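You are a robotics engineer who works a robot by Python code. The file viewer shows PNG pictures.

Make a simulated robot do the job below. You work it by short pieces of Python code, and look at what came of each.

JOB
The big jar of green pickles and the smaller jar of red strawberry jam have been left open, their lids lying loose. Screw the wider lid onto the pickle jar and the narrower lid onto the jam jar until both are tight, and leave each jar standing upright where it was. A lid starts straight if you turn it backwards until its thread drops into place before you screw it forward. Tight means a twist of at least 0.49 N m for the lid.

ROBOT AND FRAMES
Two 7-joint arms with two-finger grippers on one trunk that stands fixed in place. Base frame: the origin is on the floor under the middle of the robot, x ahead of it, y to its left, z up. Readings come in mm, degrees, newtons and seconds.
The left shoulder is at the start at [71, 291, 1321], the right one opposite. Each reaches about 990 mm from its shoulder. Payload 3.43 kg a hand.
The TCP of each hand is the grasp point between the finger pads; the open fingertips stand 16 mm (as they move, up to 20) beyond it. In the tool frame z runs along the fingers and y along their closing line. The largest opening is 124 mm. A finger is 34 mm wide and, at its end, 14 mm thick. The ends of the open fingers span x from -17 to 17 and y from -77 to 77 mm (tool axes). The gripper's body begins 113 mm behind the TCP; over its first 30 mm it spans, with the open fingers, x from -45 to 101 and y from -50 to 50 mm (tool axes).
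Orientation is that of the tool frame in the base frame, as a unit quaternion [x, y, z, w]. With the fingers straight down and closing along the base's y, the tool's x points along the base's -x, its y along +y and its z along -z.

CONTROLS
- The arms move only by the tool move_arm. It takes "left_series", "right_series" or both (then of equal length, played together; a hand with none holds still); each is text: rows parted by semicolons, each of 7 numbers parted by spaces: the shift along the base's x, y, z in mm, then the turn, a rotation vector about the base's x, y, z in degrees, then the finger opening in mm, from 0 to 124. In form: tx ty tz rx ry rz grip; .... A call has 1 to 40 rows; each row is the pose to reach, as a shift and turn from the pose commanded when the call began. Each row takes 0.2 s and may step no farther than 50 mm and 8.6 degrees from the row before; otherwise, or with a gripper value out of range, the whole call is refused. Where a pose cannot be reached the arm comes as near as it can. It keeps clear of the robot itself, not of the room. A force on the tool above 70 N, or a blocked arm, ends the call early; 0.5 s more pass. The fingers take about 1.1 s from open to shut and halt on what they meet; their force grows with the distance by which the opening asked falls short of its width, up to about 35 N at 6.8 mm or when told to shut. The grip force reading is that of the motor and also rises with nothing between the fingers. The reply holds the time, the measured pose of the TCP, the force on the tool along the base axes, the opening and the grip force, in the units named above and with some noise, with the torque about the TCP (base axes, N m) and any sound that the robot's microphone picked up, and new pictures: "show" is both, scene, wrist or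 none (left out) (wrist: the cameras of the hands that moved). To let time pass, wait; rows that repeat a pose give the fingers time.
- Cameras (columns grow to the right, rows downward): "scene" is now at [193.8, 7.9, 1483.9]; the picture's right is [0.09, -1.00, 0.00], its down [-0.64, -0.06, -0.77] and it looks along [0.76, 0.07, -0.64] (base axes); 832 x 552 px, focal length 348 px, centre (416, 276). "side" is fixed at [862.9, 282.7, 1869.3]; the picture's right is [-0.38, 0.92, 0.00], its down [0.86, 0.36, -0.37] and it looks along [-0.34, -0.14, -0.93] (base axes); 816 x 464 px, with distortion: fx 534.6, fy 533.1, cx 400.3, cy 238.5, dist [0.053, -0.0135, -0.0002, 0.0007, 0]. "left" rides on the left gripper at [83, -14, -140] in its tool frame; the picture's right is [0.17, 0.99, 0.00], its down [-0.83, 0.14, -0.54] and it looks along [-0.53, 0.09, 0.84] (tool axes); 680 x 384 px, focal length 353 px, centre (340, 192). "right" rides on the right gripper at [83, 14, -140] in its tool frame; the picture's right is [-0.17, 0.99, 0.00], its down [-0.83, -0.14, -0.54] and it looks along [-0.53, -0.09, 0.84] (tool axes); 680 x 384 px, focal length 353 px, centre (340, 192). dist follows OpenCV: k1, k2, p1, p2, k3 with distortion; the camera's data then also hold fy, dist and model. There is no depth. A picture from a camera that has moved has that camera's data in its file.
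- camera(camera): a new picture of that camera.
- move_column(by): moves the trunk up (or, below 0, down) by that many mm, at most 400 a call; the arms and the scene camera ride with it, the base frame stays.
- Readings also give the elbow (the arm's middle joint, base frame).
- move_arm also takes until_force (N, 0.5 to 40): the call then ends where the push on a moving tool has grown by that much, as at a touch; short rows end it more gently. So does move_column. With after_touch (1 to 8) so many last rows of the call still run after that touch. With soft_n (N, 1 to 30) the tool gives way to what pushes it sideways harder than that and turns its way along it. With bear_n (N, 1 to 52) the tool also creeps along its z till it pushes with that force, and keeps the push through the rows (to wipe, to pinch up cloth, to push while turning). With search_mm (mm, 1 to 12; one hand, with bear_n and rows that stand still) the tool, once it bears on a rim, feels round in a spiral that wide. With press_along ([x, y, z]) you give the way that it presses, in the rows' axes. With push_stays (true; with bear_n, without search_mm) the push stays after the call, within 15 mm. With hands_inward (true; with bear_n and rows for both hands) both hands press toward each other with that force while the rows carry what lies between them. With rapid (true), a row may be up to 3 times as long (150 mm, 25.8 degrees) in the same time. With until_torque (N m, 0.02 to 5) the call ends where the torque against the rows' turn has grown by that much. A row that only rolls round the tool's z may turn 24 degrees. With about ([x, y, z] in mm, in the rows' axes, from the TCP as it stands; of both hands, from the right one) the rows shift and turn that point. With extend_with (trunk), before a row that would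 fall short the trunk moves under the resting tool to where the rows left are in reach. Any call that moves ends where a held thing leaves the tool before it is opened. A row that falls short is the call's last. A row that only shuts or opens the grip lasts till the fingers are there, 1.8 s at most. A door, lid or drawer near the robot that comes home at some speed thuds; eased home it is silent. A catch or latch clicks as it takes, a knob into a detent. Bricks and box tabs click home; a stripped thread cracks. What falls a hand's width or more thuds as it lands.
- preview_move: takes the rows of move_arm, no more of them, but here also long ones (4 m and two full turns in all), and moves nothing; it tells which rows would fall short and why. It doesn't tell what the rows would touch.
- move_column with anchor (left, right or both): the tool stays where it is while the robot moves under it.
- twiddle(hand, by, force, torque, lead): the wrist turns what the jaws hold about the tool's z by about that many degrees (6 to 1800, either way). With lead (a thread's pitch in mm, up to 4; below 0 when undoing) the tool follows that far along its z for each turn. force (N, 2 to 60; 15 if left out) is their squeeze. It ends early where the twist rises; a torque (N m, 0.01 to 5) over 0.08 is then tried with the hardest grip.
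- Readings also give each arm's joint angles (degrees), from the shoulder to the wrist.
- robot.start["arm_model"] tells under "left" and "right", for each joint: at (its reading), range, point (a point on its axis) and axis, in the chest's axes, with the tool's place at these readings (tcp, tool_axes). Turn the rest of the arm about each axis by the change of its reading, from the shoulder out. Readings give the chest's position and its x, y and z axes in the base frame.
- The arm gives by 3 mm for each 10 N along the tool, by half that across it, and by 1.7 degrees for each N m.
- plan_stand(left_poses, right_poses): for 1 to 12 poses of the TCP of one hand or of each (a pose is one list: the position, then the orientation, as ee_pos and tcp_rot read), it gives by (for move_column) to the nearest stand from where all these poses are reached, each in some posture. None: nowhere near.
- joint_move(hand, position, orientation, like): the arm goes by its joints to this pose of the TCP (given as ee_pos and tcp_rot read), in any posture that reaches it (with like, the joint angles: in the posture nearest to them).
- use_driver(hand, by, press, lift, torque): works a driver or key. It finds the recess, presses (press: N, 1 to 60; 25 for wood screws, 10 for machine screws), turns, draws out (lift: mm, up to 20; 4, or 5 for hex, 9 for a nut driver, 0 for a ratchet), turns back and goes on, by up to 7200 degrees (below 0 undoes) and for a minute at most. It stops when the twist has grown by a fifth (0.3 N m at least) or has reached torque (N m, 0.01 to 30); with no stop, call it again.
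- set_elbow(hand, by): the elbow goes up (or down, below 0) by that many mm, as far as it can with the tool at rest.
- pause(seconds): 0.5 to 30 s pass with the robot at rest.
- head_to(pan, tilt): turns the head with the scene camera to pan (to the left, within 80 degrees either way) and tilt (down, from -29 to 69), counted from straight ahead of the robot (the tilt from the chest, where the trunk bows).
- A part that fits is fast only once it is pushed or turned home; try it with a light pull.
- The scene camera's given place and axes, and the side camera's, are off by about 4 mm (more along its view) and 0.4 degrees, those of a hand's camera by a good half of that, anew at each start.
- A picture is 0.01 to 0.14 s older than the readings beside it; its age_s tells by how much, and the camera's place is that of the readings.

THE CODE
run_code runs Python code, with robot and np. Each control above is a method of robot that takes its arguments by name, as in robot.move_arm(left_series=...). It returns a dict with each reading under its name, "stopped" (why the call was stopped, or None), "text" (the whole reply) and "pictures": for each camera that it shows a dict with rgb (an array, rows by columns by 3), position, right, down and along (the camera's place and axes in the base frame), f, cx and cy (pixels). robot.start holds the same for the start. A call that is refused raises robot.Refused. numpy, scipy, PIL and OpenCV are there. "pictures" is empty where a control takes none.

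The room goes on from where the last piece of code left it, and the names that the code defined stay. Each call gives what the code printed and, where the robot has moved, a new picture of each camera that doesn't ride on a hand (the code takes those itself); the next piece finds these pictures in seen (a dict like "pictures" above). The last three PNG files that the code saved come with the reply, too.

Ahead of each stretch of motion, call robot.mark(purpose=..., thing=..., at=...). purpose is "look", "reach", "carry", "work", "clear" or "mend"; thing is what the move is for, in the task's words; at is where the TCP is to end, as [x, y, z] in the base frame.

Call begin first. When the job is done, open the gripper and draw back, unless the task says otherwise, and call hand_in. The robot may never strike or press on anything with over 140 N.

Request:
begin()

```text
The code runs in /workdir/runs/start0.
time_s: 0.0
left_ee_pos: [491.8, 354.5, 1185.5]
left_tcp_rot: [0.0, 1.0, 0.001, -0.001]
left_force: [-1.0, 0.2, 0.1]
left_ft_torque: [-0.02, 0.03, -0.01]
left_gripper_width: 124.1
left_grasp_force: 0.1
left_joint angles: [-8.3, 140.1, 41.8, 114.1, -67.9, 34.0, 152.9]
left_elbow: [263.5, 523.3, 1566.3]
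right_ee_pos: [422.0, -104.9, 1214.4]
right_tcp_rot: [0.001, 1.0, 0.0, 0.0]
right_force: [-0.9, 0.6, 0.3]
right_ft_torque: [-0.01, -0.01, 0.01]
right_gripper_width: 123.9
right_grasp_force: 0.1
right_joint angles: [150.2, 19.5, -91.2, 117.2, -83.6, 33.9, -170.7]
right_elbow: [375.8, -386.6, 1532.5]
trunk travel left (down, up): [-475.0, 116.0]
chest position: [52.1, 0.3, 1328.9]
chest axes: [[0.9036, 0.0, -0.4283], [0.0, 1.0, 0.0], [0.4283, 0.0, 0.9036]]
head pan, tilt: [5.2, 39.8]
at 0 s; pictures: scene, side
```

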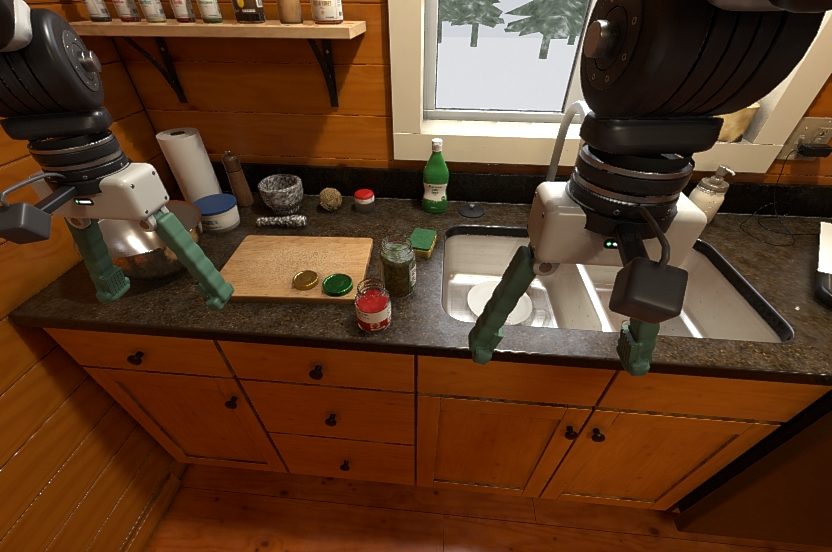

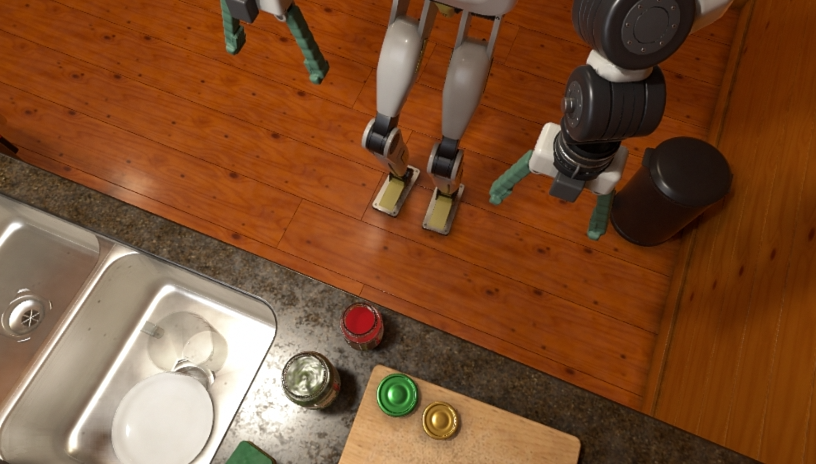

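```python
from PIL import Image
import cv2, json
print(robot.start.keys())
P=robot.start['pictures']
for k,v in P.items():
    print(k,{a:b for a,b in v.items() if a!='rgb'}, v['rgb'].shape)
def crop(p,box,s,name):
    im=Image.fromarray(p['rgb']).crop(box); im=im.resize((im.width*s,im.height*s),Image.BICUBIC); im.save(name)
crop(P['scene'],(280,220,440,345),7,'a.png')
crop(P['side'],(265,285,475,455),6,'b.png')
print(robot.start['arm_model'])
```

```text
dict_keys(['stopped', 'text', 'time_s', 'left_ee_pos', 'left_tcp_rot', 'left_force', 'left_ft_torque', 'left_gripper_width', 'left_grasp_force', 'left_joint angles', 'left_elbow', 'right_ee_pos', 'right_tcp_rot', 'right_force', 'right_ft_torque', 'right_gripper_width', 'right_grasp_force', 'right_joint angles', 'right_elbow', 'trunk travel left (down, up)', 'chest position', 'chest axes', 'head pan, tilt', 'pictures', 'arm_model'])
scene {'position': array([ 193.8,    7.9, 1483.9]), 'right': array([ 0.0909, -0.9959,  0.    ]), 'down': array([-0.6381, -0.0583, -0.7677]), 'along': array([ 0.7646,  0.0698, -0.6408]), 'f': 348.5, 'cx': 416.0, 'cy': 276.0, 'age_s': 0.024} (552, 832, 3)
right {'position': array([ 339. ,  -91.5, 1353.8]), 'right': array([ 1.651e-01,  9.863e-01, -8.000e-04]), 'down': array([ 0.8308, -0.1386,  0.539 ]), 'along': array([ 0.5315, -0.0896, -0.8422]), 'f': 353.3, 'cx': 340.0, 'cy': 192.0, 'age_s': 0.042} (384, 680, 3)
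left {'position': array([ 409.9,  339.3, 1323.8]), 'right': array([-1.657e-01,  9.862e-01, -2.000e-04]), 'down': array([0.8305, 0.1397, 0.5393]), 'along': array([ 0.5318,  0.0892, -0.8422]), 'f': 353.3, 'cx': 340.0, 'cy': 192.0, 'age_s': 0.021} (384, 680, 3)
side {'position': array([ 862.9,  282.7, 1869.3]), 'right': array([-0.3823,  0.9241,  0.    ]), 'down': array([ 0.8592,  0.3554, -0.3681]), 'along': array([-0.3401, -0.1407, -0.9298]), 'f': 534.6, 'cx': 400.3, 'cy': 238.5, 'fy': 533.1, 'dist': array([ 0.053 , -0.0135, -0.0002,  0.0007,  0.    ]), 'model': 'radial', 'age_s': 0.039} (464, 816, 3)
{'left': {'at': [-8.27, 140.06, 41.8, 114.1, -67.86, 34.02, 152.92], 'range': [[-66.0, 170.0], [-23.0, 147.0], [-147.0, 147.0], [2.0, 144.0], [-84.0, 84.0], [-115.0, 115.0], [-172.0, 172.0]], 'point': [[20.0, 216.0, 0.0], [20.0, 291.0, 0.0], [32.7, 365.1, 87.6], [88.1, 521.6, 302.1], [290.0, 333.4, 322.7], [354.6, 353.8, 279.7], [378.2, 353.8, 230.0]], 'axis': [[0.0, -1.0, 0.0], [0.9896, 0.0, -0.1439], [-0.1103, -0.642, -0.7588], [0.5908, 0.5715, -0.5695], [-0.4271, -0.3773, -0.8218], [-0.4114, 0.8904, -0.195], [-0.4284, -0.0001, 0.9036]], 'slides': [False, False, False, False, False, False, False], 'tcp': [459.6, 353.8, 58.3], 'tool_axes': [[-0.9036, -0.0001, -0.4284], [-0.0001, 1.0, 0.0], [0.4284, 0.0001, -0.9036]]}, 'right': {'at': [150.21, 19.52, -91.24, 117.19, -83.65, 33.94, -170.72], 'range': [[-66.0, 170.0], [-23.0, 147.0], [-147.0, 147.0], [2.0, 144.0], [-84.0, 84.0], [-115.0, 115.0], [-172.0, 172.0]], 'point': [[20.0, -216.1, 0.0], [20.0, -291.0, 0.0], [74.1, -329.5, 94.4], [206.1, -389.3, 323.7], [208.5, -112.6, 316.7], [277.0, -105.4, 275.4], [300.6, -105.4, 225.7]], 'axis': [[0.0, -1.0, 0.0], [0.8678, 0.0, -0.4969], [0.4683, -0.3341, 0.8179], [-0.864, 0.0203, 0.503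], [0.501, 0.1335, 0.8551], [-0.145, 0.987, -0.0691], [0.4281, -0.0003, -0.9037]], 'slides': [False, False, False, False, False, False, False], 'tcp': [381.9, -105.5, 54.0], 'tool_axes': [[-0.9037, 0.0006, -0.4281], [0.0006, 1.0, -0.0001], [0.4281, -0.0003, -0.9037]]}}
at 0 s; pictures: a.png, b.png
```

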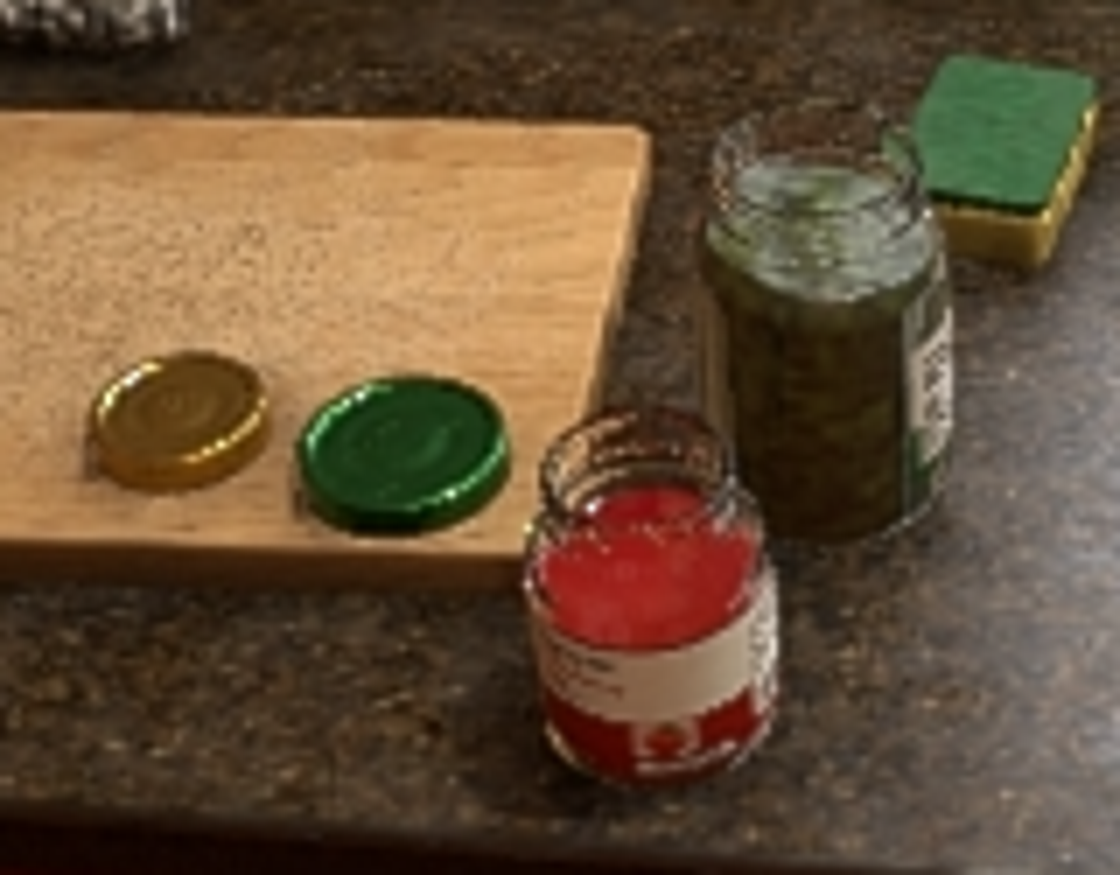

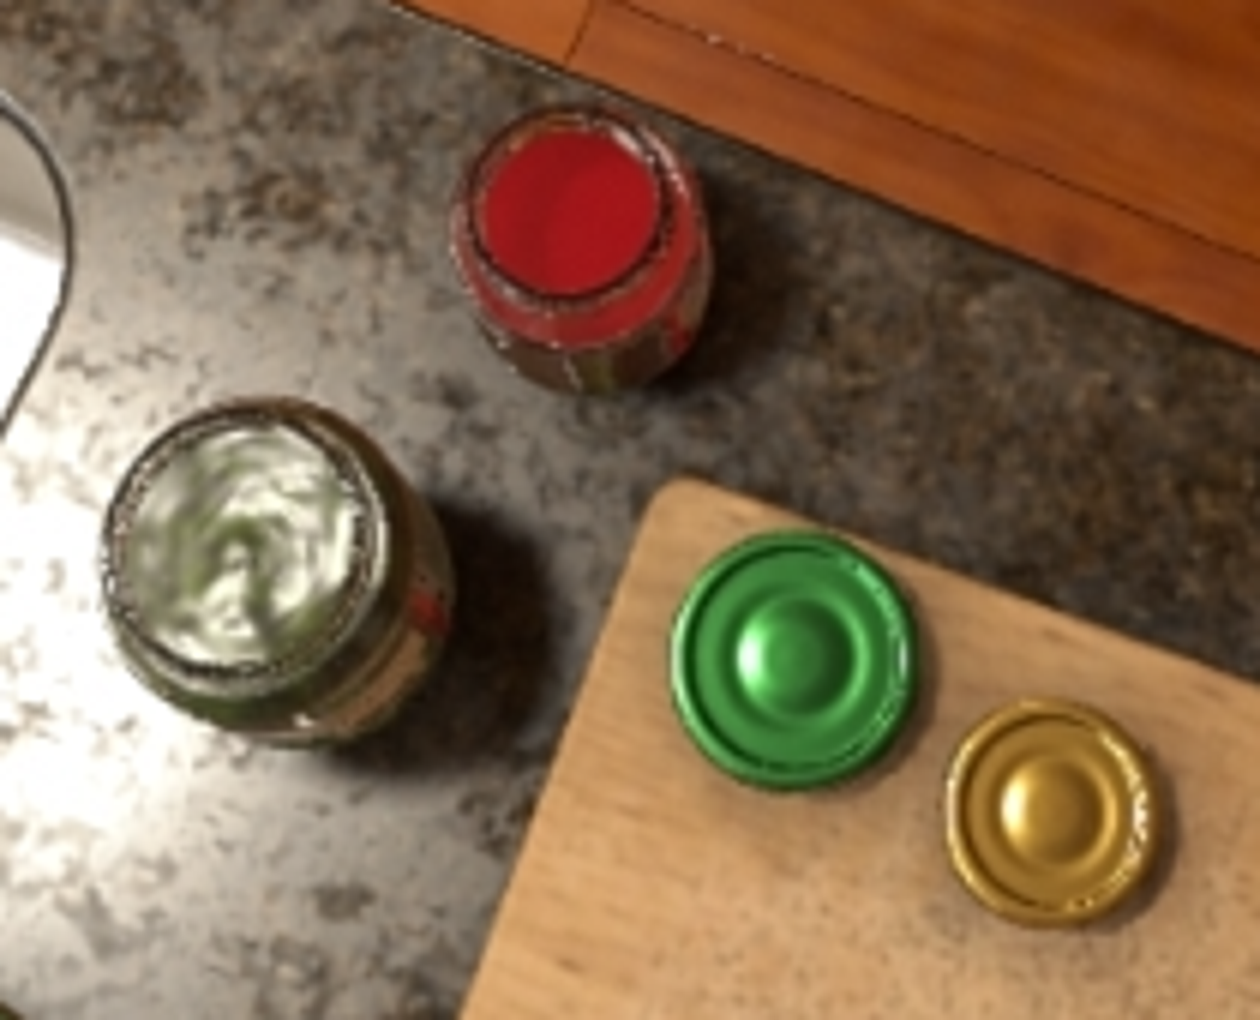

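```python
def ray(p,u,v):
    fx=p['f']; fy=p.get('fy',fx)
    if 'dist' in p:
        K=np.array([[fx,0,p['cx']],[0,fy,p['cy']],[0,0,1.]])
        x,y=cv2.undistortPoints(np.array([[[u,v]]],float),K,np.array(p['dist'],float))[0,0]
    else: x,y=(u-p['cx'])/fx,(v-p['cy'])/fy
    d=p['along']+x*p['right']+y*p['down']
    return np.array(p['position'],float),d/np.linalg.norm(d)
def proj(p,X):
    X=np.atleast_2d(X)-p['position']
    x=X@p['right'];y=X@p['down'];z=X@p['along']
    x=x/z;y=y/z
    if 'dist' in p:
        k1,k2,p1,p2,k3=p['dist'];r2=x*x+y*y;f=1+k1*r2+k2*r2*r2+k3*r2**3
        x,y=x*f+2*p1*x*y+p2*(r2+2*x*x),y*f+p1*(r2+2*y*y)+2*p2*x*y
    return np.stack([p['cx']+p['f']*x,p['cy']+p.get('fy',p['f'])*y],1)
def tri(rs):
    A=np.zeros((3,3));b=np.zeros(3)
    for o,d in rs:
        M=np.eye(3)-np.outer(d,d);A+=M;b+=M@o
    X=np.linalg.solve(A,b)
    return X,[np.linalg.norm(np.cross(X-o,d)) for o,d in rs]
def onz(p,u,v,z):
    o,d=ray(p,u,v);return o+d*(z-o[2])/d[2]
def A(x,y): return ray(P['scene'],280+x/7,220+y/7)
def B(x,y): return ray(P['side'],265+x/6,285+y/6)
for n,a,b in [('gold',(179,405),(1051,809)),('green',(403,442),(794,655)),('jam',(638,462),(570,204)),('pickle',(818,153),(243,540)),('board corner',(583,552),(675,482))]:
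    print(n,tri([A(*a),B(*b)]))
crop(P['left'],(0,0,680,384),2,'a.png');crop(P['right'],(0,0,680,384),2,'b.png')
```

```text
gold (array([795.30387225, 324.20490148, 954.24610648]), [np.float64(0.05634334775393922), np.float64(0.056343347753645516)])
green (array([785.08845366, 244.90605193, 952.81322157]), [np.float64(0.228321221653244), np.float64(0.228321221653336)])
jam (array([ 706.77631316,  146.40557833, 1020.50274925]), [np.float64(1.3775520605884333), np.float64(1.3775520605884364)])
pickle (array([ 820.77843749,  109.76992672, 1051.59946463]), [np.float64(2.5951913915096343), np.float64(2.595191391509653)])
board corner (array([755.08243572, 187.40278856, 933.85920585]), [np.float64(7.684663941356569), np.float64(7.6846639413565665)])
at 0 s; pictures: a.png, b.png
```

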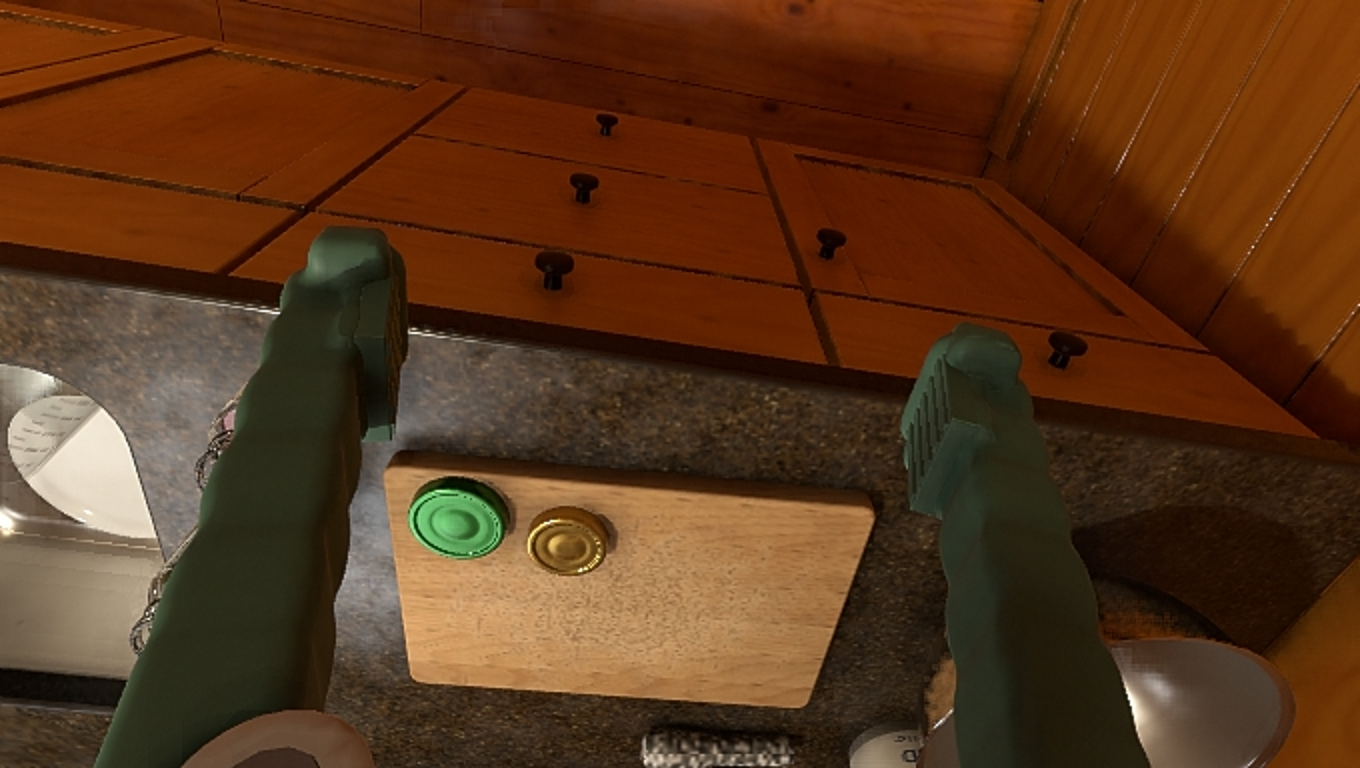

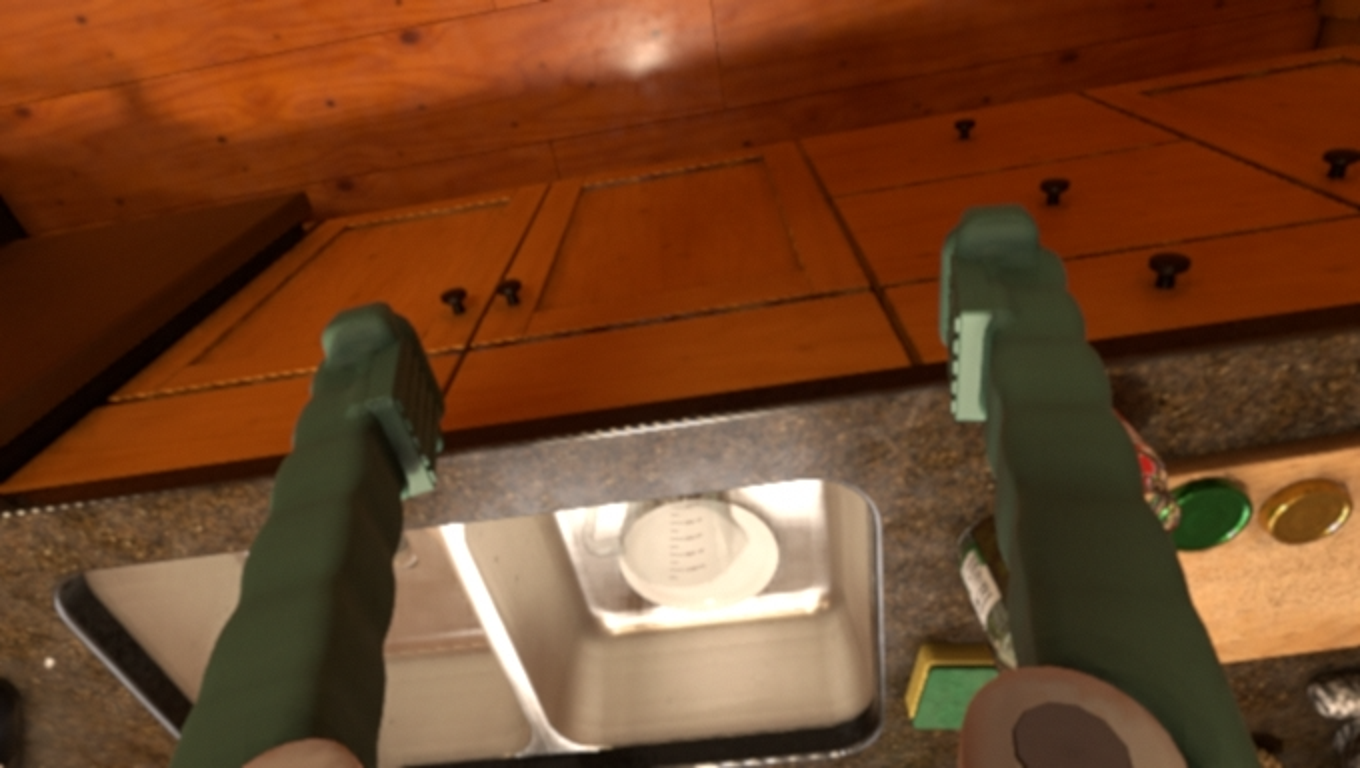

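```python
def avg(cam,n=6):
    ps=[robot.camera(camera=cam)['pictures'][cam] for i in range(n)]
    p=dict(ps[-1]); p['rgb']=np.mean([q['rgb'].astype(float) for q in ps],0).round().astype(np.uint8)
    for k in ['position','right','down','along']: p[k]=np.mean([q[k] for q in ps],0)
    return p
S0=avg('scene');D0=avg('side');L0=avg('left');R0=avg('right')
from PIL import ImageDraw
def circ(c,r,n=90):
    t=np.linspace(0,2*np.pi,n);return np.stack([c[0]+r*np.cos(t),c[1]+r*np.sin(t),np.full(n,c[2])],1)
def view(p,box,s,name,curves=(),gamma=1.0,grid=False):
    a=(255*(p['rgb']/255.)**gamma).astype(np.uint8)
    im=Image.fromarray(a).crop(box); im=im.resize((im.width*s,im.height*s),Image.LANCZOS)
    d=ImageDraw.Draw(im)
    for c in curves:
        uv=(proj(p,c)-np.array(box[:2]))*s
        for q in uv: d.ellipse([q[0]-1,q[1]-1,q[0]+1,q[1]+1],fill=(0,255,255))
    if name: im.save(name)
    return im
view(S0,(345,228,425,340),10,'a.png',gamma=0.7)
view(D0,(272,295,392,420),9,'b.png',gamma=0.7)
view(L0,(180,215,320,300),9,'c.png',gamma=0.8)
```

```text
at 0 s; pictures: a.png, b.png, c.png
```

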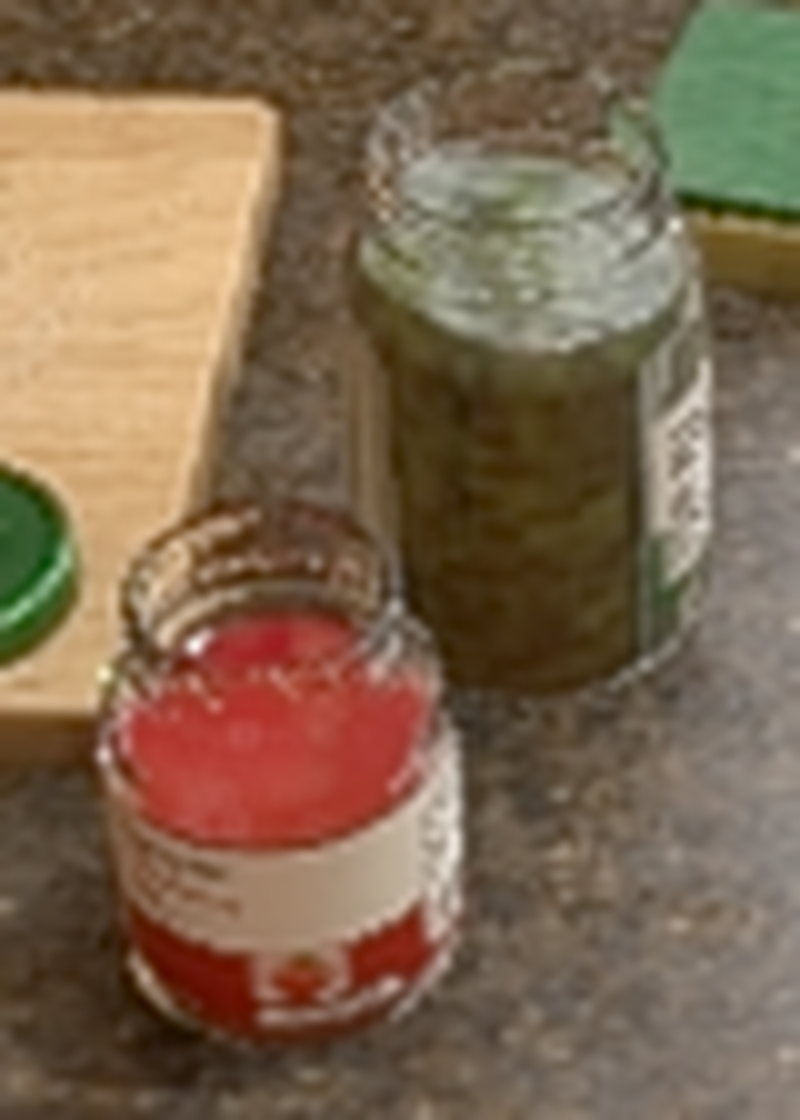

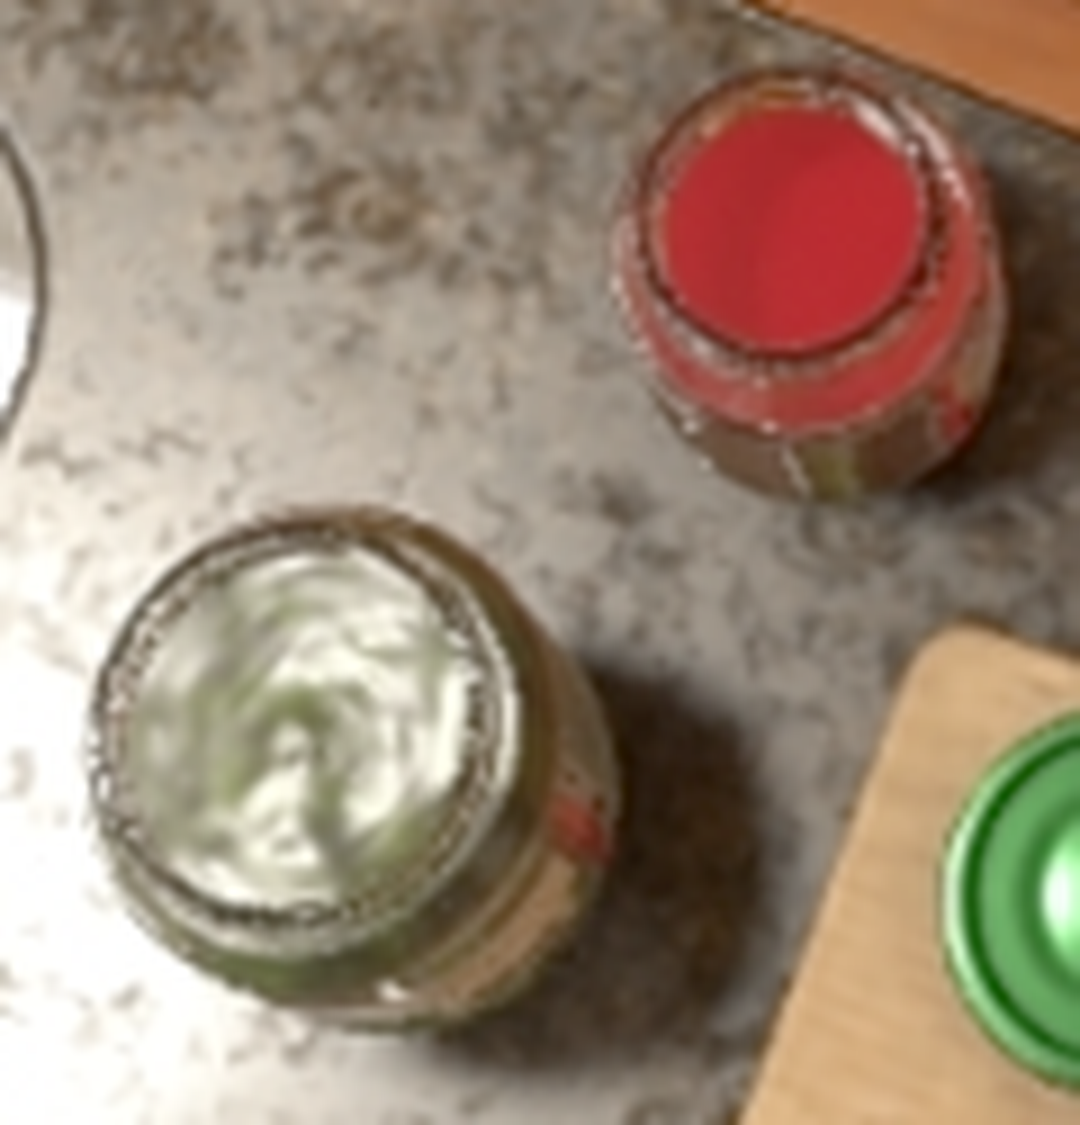

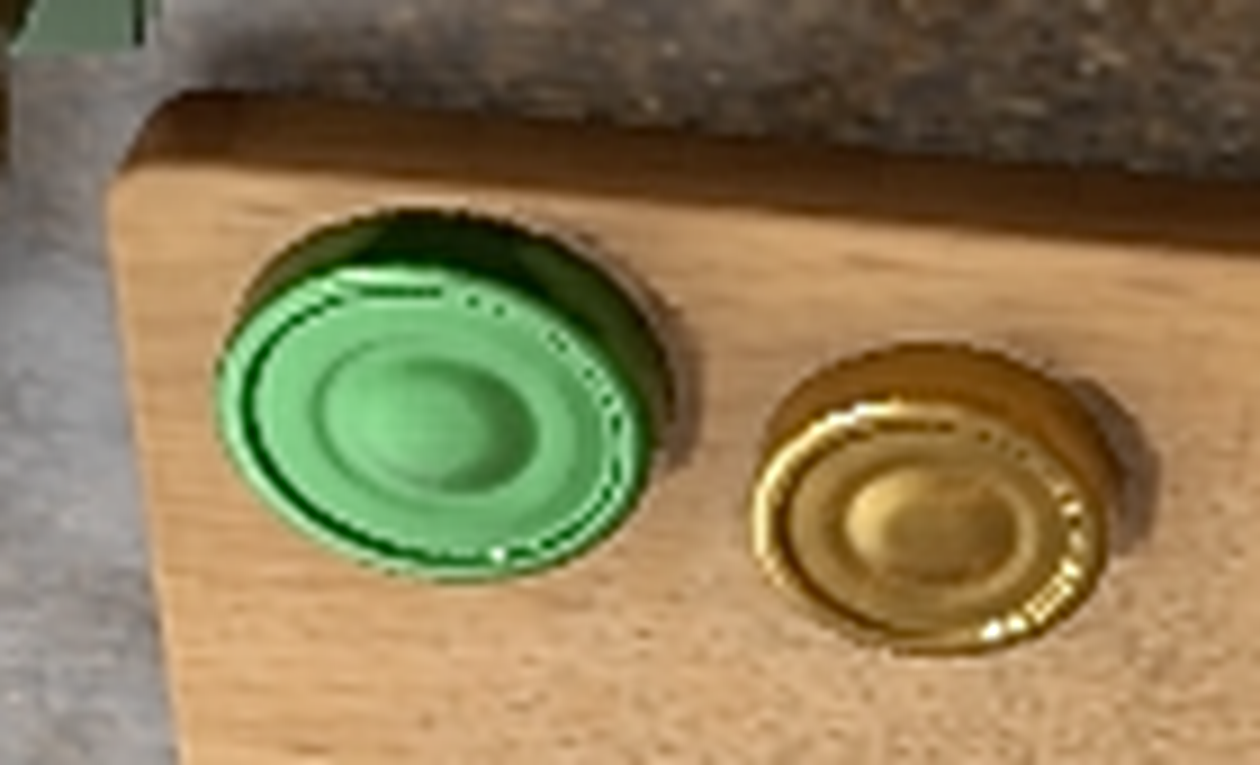

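```python
from scipy.optimize import least_squares
def px(box,s,pts): return np.array(pts,float)/s+np.array(box[:2])
def fitc(obs,x0,fixz=None):
    # obs: list of (pic, pts)
    def res(x):
        out=[]
        z=x[2] if fixz is None else fixz
        for p,pts in obs:
            for u,v in pts:
                X=onz(p,u,v,z); out.append(np.hypot(X[0]-x[0],X[1]-x[1])-x[3])
        if fixz is not None: out.append(x[2]-fixz)
        return out
    r=least_squares(res,x0);return r.x.round(1),np.std(r.fun).round(2)
bs=(345,228);bd=(272,295);bl=(180,215)
jamS=px(bs,10,[(122,600),(150,545),(200,512),(262,497),(330,507),(378,540),(397,585),(375,638),(320,675),(250,688),(180,677),(137,645)])
jamD=px(bd,9,[(638,215),(680,115),(790,66),(900,110),(946,210),(900,315),(790,362),(680,322)])
print('jam',fitc([(S0,jamS),(D0,jamD)],[706,146,1020,28]))
pkS=px(bs,10,[(367,150),(400,97),(510,66),(620,90),(668,145),(630,205),(520,232),(410,212)])
pkD=px(bd,9,[(93,735),(150,595),(300,525),(440,580),(500,720),(440,868),(290,926),(150,872)])
print('pk',fitc([(S0,pkS),(D0,pkD)],[820,110,1050,35]))
gL=px(bl,9,[(216,390),(260,305),(390,262),(520,283),(620,355),(658,440),(600,545),(470,582),(340,555),(245,475)])
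gD=px((265,285),6,[(672,660),(705,568),(795,528),(882,565),(917,655),(880,748),(790,783),(705,748)])
gS=px((280,220),7,[(298,452),(330,400),(410,374),(485,392),(510,435),(475,487),(395,510),(322,492)])
print('green',fitc([(L0,gL),(D0,gD),(S0,gS)],[785,245,953,35]),fitc([(L0,gL),(D0,gD)],[785,245,953,35]))
oL=px(bl,9,[(750,520),(790,437),(910,398),(1030,425),(1108,530),(1060,625),(940,658),(810,615)])
oD=px((265,285),6,[(945,812),(975,732),(1052,698),(1128,730),(1158,808),(1128,885),(1050,918),(975,888)])
oS=px((280,220),7,[(89,418),(120,370),(190,350),(250,366),(269,400),(240,444),(170,463),(108,450)])
print('gold',fitc([(L0,oL),(D0,oD),(S0,oS)],[795,324,953,30]),fitc([(L0,oL),(D0,oD)],[795,324,953,30]))
# board corners
view(S0,(200,220,460,365),5,'a.png',gamma=0.7)
view(D0,(200,270,620,464),3,'b.png',gamma=0.7)
view(L0,(170,190,470,370),4,'c.png',gamma=0.7)
```

```text
jam (array([ 705.9,  146. , 1018.8,   27.8]), np.float64(0.88))
pk (array([ 821.3,  109.7, 1049.5,   32.9]), np.float64(1.48))
green (array([784.8, 243.4, 955.5,  34.2]), np.float64(1.28)) (array([784.7, 243.7, 956.9,  34. ]), np.float64(1.06))
gold (array([794.5, 322.6, 955.8,  29.1]), np.float64(1.5)) (array([794.7, 322.3, 956.6,  28.7]), np.float64(1.32))
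at 0 s; pictures: a.png, b.png, c.png
```

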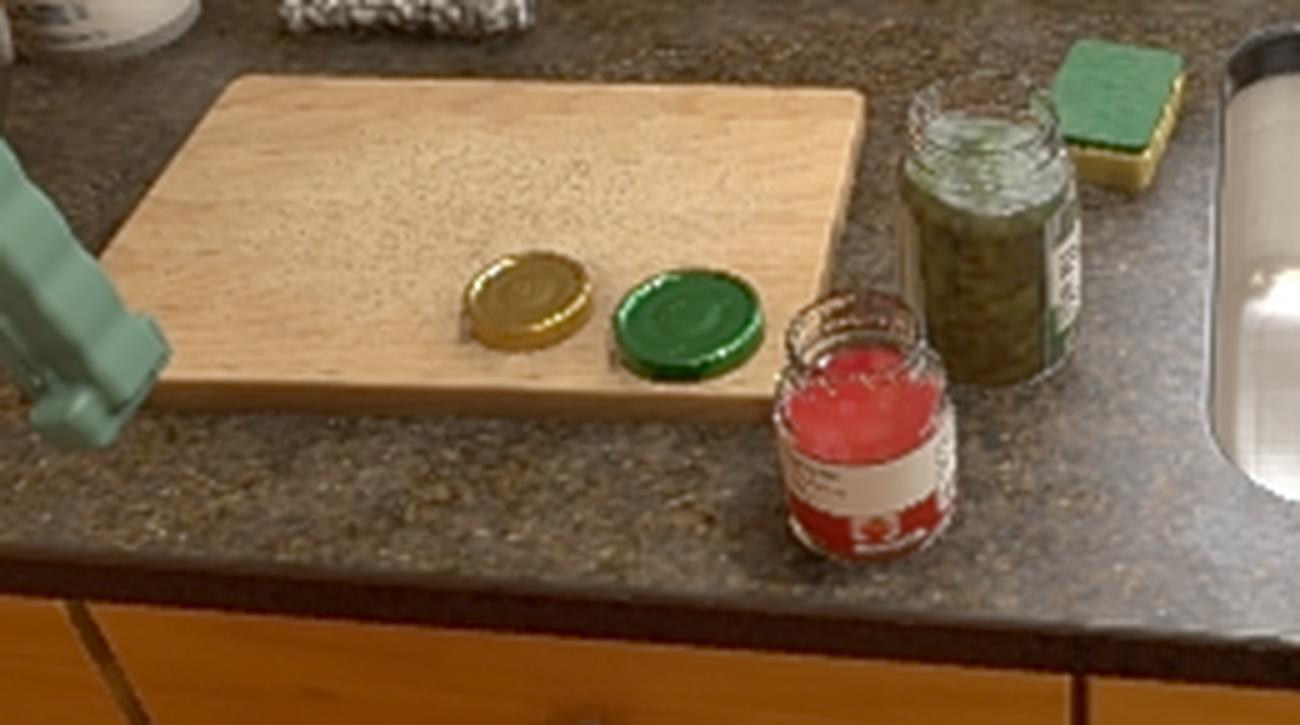

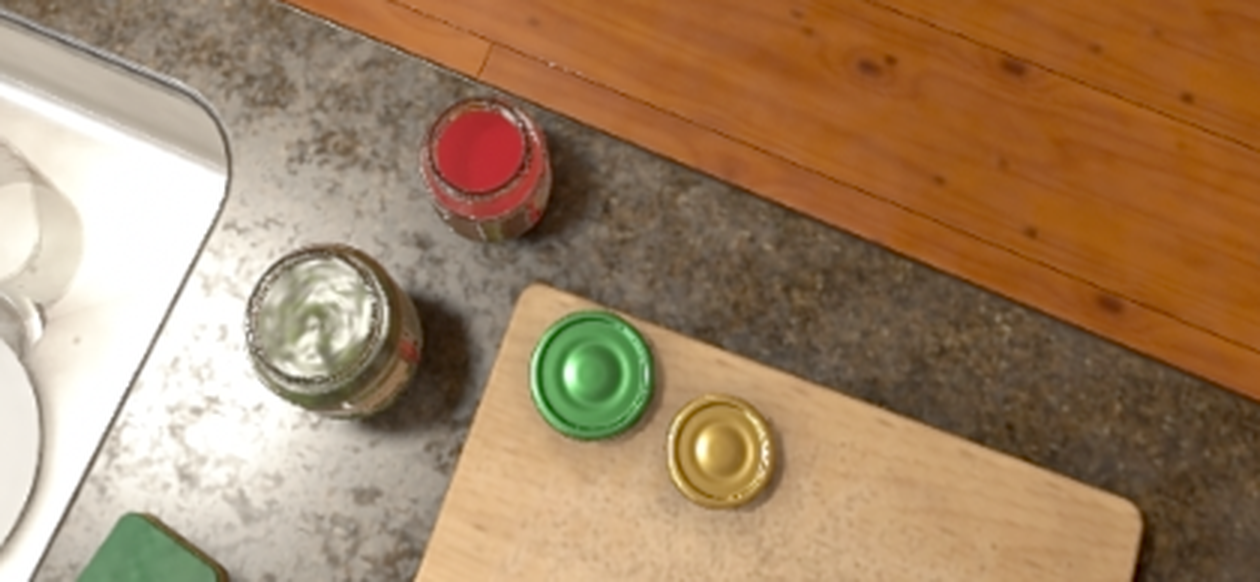

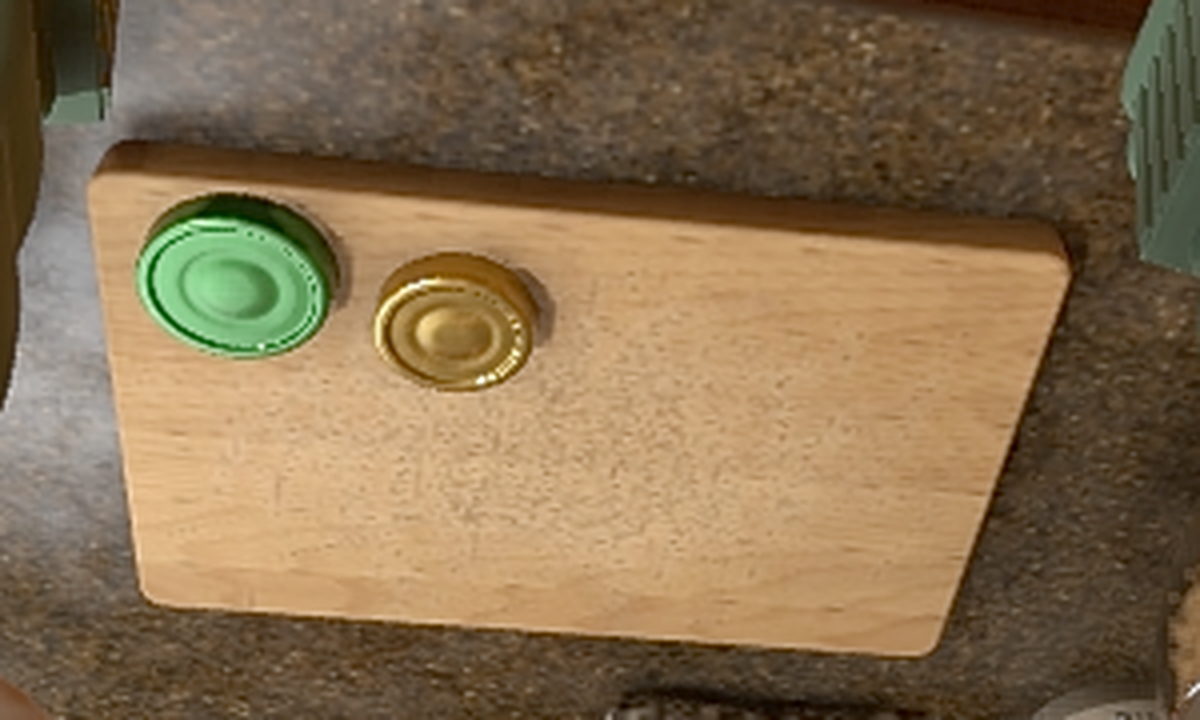

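```python
def rS(x,y): return ray(S0,200+x/5,220+y/5)
def rD(x,y): return ray(D0,200+x/3,270+y/3)
def rL(x,y): return ray(L0,170+x/4,190+y/4)
print('c1',tri([rD(528,286),rL(94,180)]))
print('c2',tri([rD(1139,507),rL(1066,258)]))
print('c3',tri([rS(861,92),rL(146,600)]))
print('c4',tri([rS(240,76),rL(933,652)]))
for z in [910,920]:
    print(z,[onz(D0,200+x/3,270+y/3,z).round() for x,y in [(283,0),(700,168),(1260,398)]],[onz(S0,200+x/5,220+y/5,z).round() for x,y in [(0,535),(650,588),(1300,642)]])
    print('sink',[onz(D0,200+x/3,270+y/3,z).round() for x,y in [(230,170),(45,580),(0,10)]],[onz(S0,200+x/5,220+y/5,z).round() for x,y in [(1205,420),(1222,100)]])
zc=918
cv=[circ([706,146,1019],27.8),circ([706,146,zc+3],36),circ([706,146,990],37),circ([821.3,109.7,1049.5],33),circ([821.3,109.7,zc+3],41),circ([821.3,109.7,1015],41),
circ([784.8,243.5,955.5],34.5),circ([784.8,243.5,941],34.5),circ([794.5,322.6,955.5],29.5),circ([794.5,322.6,941],29.5)]
view(S0,(285,228,425,340),8,'a.png',cv,gamma=0.7)
view(D0,(272,295,467,450),6,'b.png',cv,gamma=0.7)
view(L0,(180,215,320,300),9,'c.png',cv,gamma=0.8)
```

```text
c1 (array([754.24442686, 192.00403263, 942.91454051]), [np.float64(1.2025790397107328), np.float64(1.202579039710726)])
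c2 (array([735.11030456, 538.93806587, 940.45492186]), [np.float64(2.6905375905223083), np.float64(2.690537590522354)])
c3 (array([985.7921869 , 201.7696361 , 946.76146813]), [np.float64(0.3732962304444448), np.float64(0.37329623044451876)])
c4 (array([961.62730106, 545.55153239, 951.10514333]), [np.float64(0.8445977395981009), np.float64(0.8445977395976689)])
910 [array([647., -22., 910.]), array([647., 258., 910.]), array([647., 598., 910.])] [array([662., 525., 910.]), array([659., 234., 910.]), array([655., -41., 910.])]
sink [array([756.,  -3., 910.]), array([994.,   9., 910.]), array([ 720., -182.,  910.])] [array([782.,   3., 910.]), array([1050.,    2.,  910.])]
920 [array([650., -19., 920.]), array([649., 258., 920.]), array([650., 594., 920.])] [array([654., 516., 920.]), array([651., 230., 920.]), array([647., -40., 920.])]
sink [array([757.,  -0., 920.]), array([993.,  12., 920.]), array([ 722., -177.,  920.])] [array([772.,   3., 920.]), array([1035.,    3.,  920.])]
at 0 s; pictures: a.png, b.png, c.png
```

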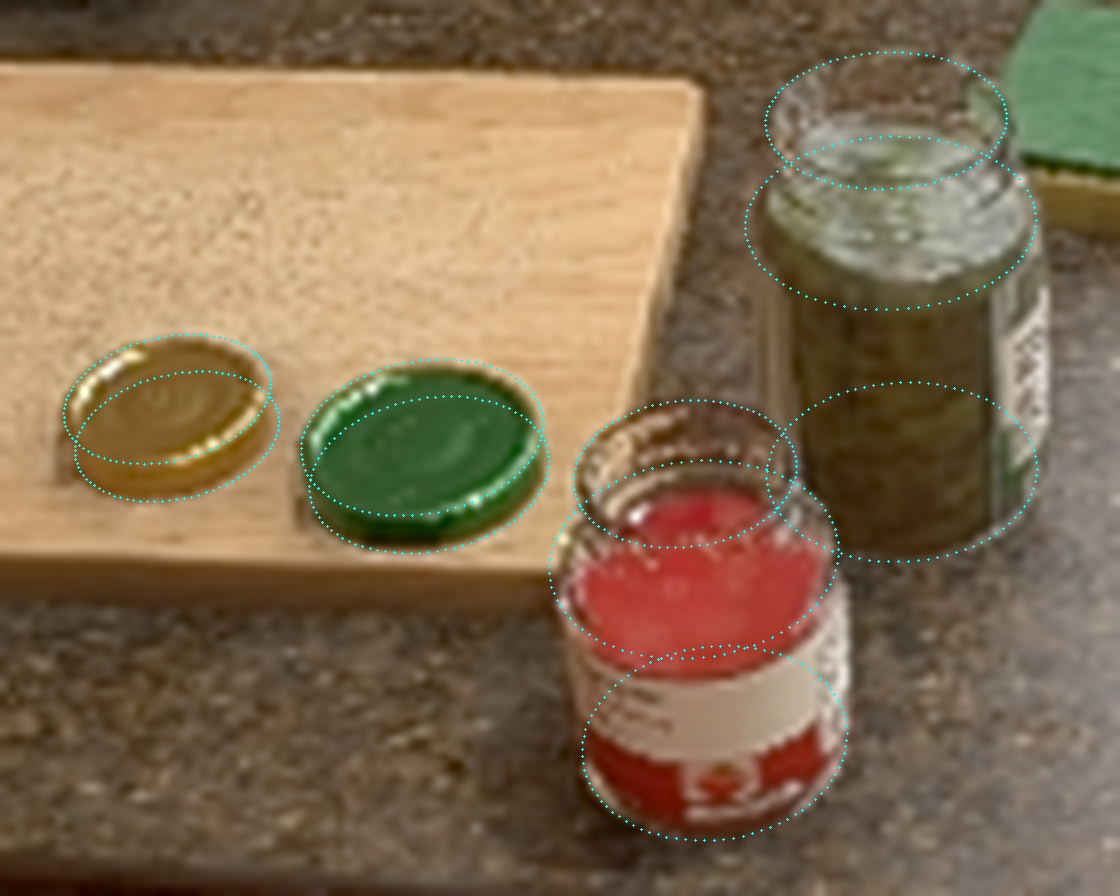

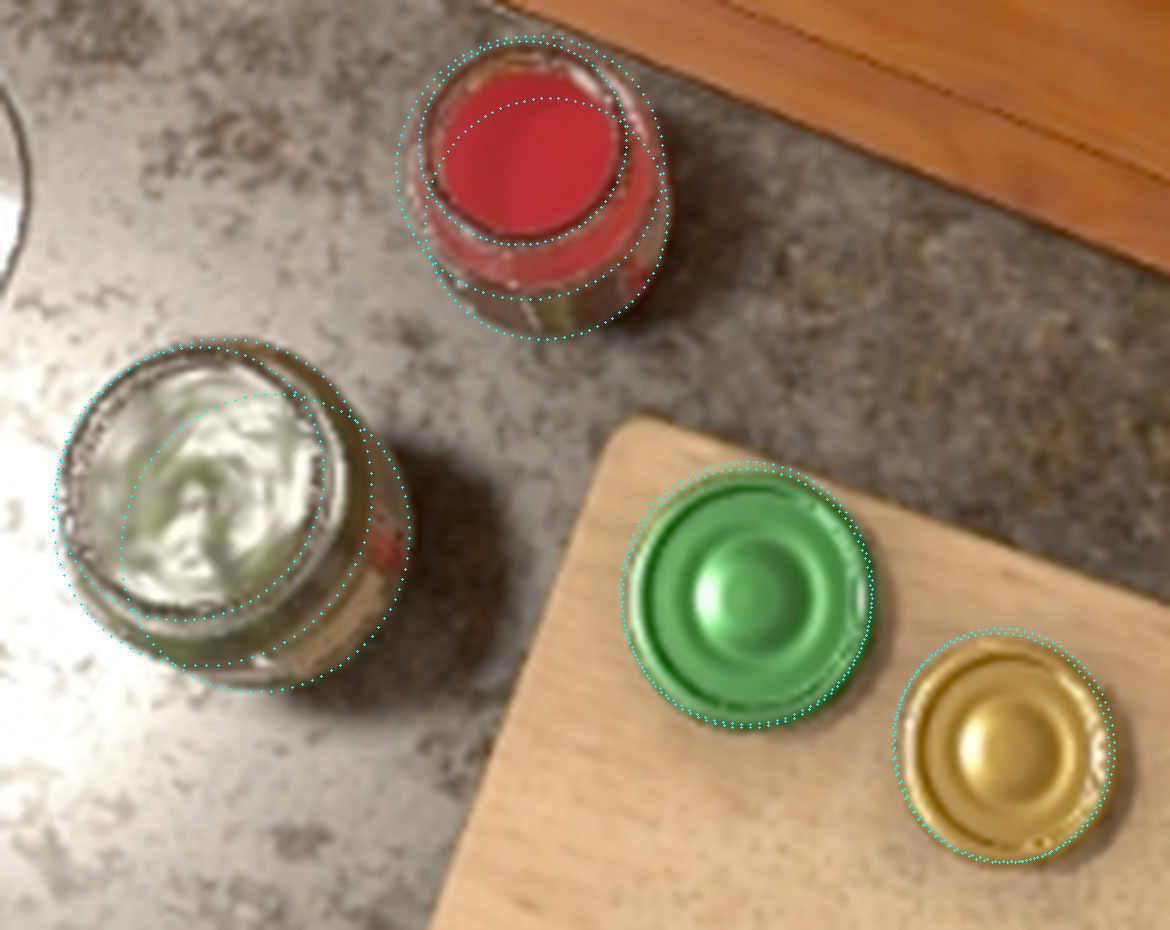

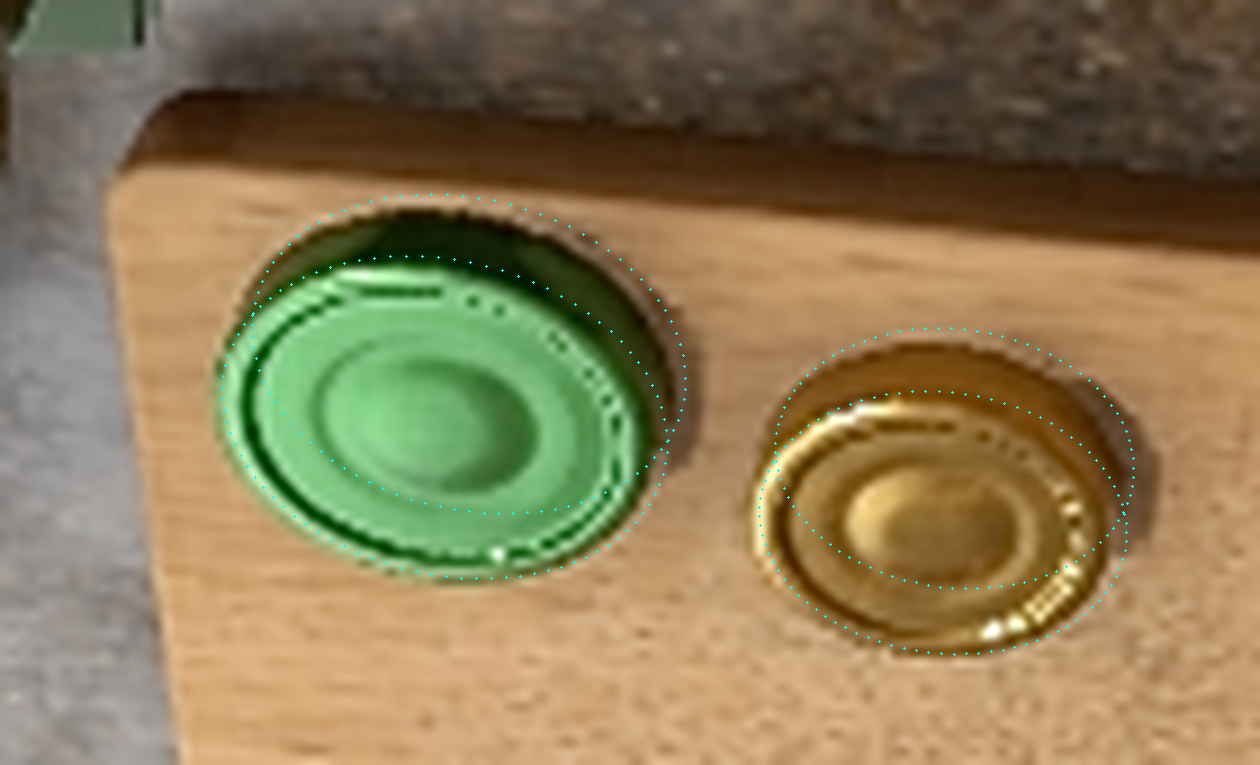

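```python
from scipy.spatial.transform import Rotation as Rot
def Rdown(yaw): return Rot.from_euler('z',yaw,degrees=True)*Rot.from_quat([0,1,0,0])
def Rside(az,tilt):
    a,t=np.radians([az,tilt]); z=np.array([np.cos(a)*np.cos(t),np.sin(a)*np.cos(t),-np.sin(t)])
    x=np.array([np.cos(a)*np.sin(t),np.sin(a)*np.sin(t),np.cos(t)]); y=np.cross(z,x)
    return Rot.from_matrix(np.stack([x,y,z],1))
def pose(p,R): return [float(a) for a in list(p)+list(R.as_quat())]
LP=[pose([785,244,962],Rdown(-90)),pose([821,110,1100],Rdown(-180)),pose([821,110,1055],Rdown(-90)),pose([794,323,962],Rdown(-90)),pose([706,146,1025],Rdown(-90))]
for az in [45,60,75]:
    RP=[pose([821,110,985],Rside(az,15)),pose([706,146,965],Rside(az,15))]
    print(az,robot.plan_stand(right_poses=RP)['text'])
print(robot.plan_stand(left_poses=LP)['text'])
for l in LP: print(robot.plan_stand(left_poses=[l])['text'])
view(S0,(440,230,680,390),5,'a.png',gamma=0.7)
view(S0,(60,190,250,320),6,'b.png',gamma=0.7)
view(D0,(470,100,650,260),6,'c.png',gamma=0.7)
```

```text
45 by: -200.0
60 by: -300.0
75 by: -400.0
by: None
by: -100.0
by: None
by: None
by: -200.0
by: -100.0
at 0 s; pictures: scene, side, a.png, b.png, c.png
```

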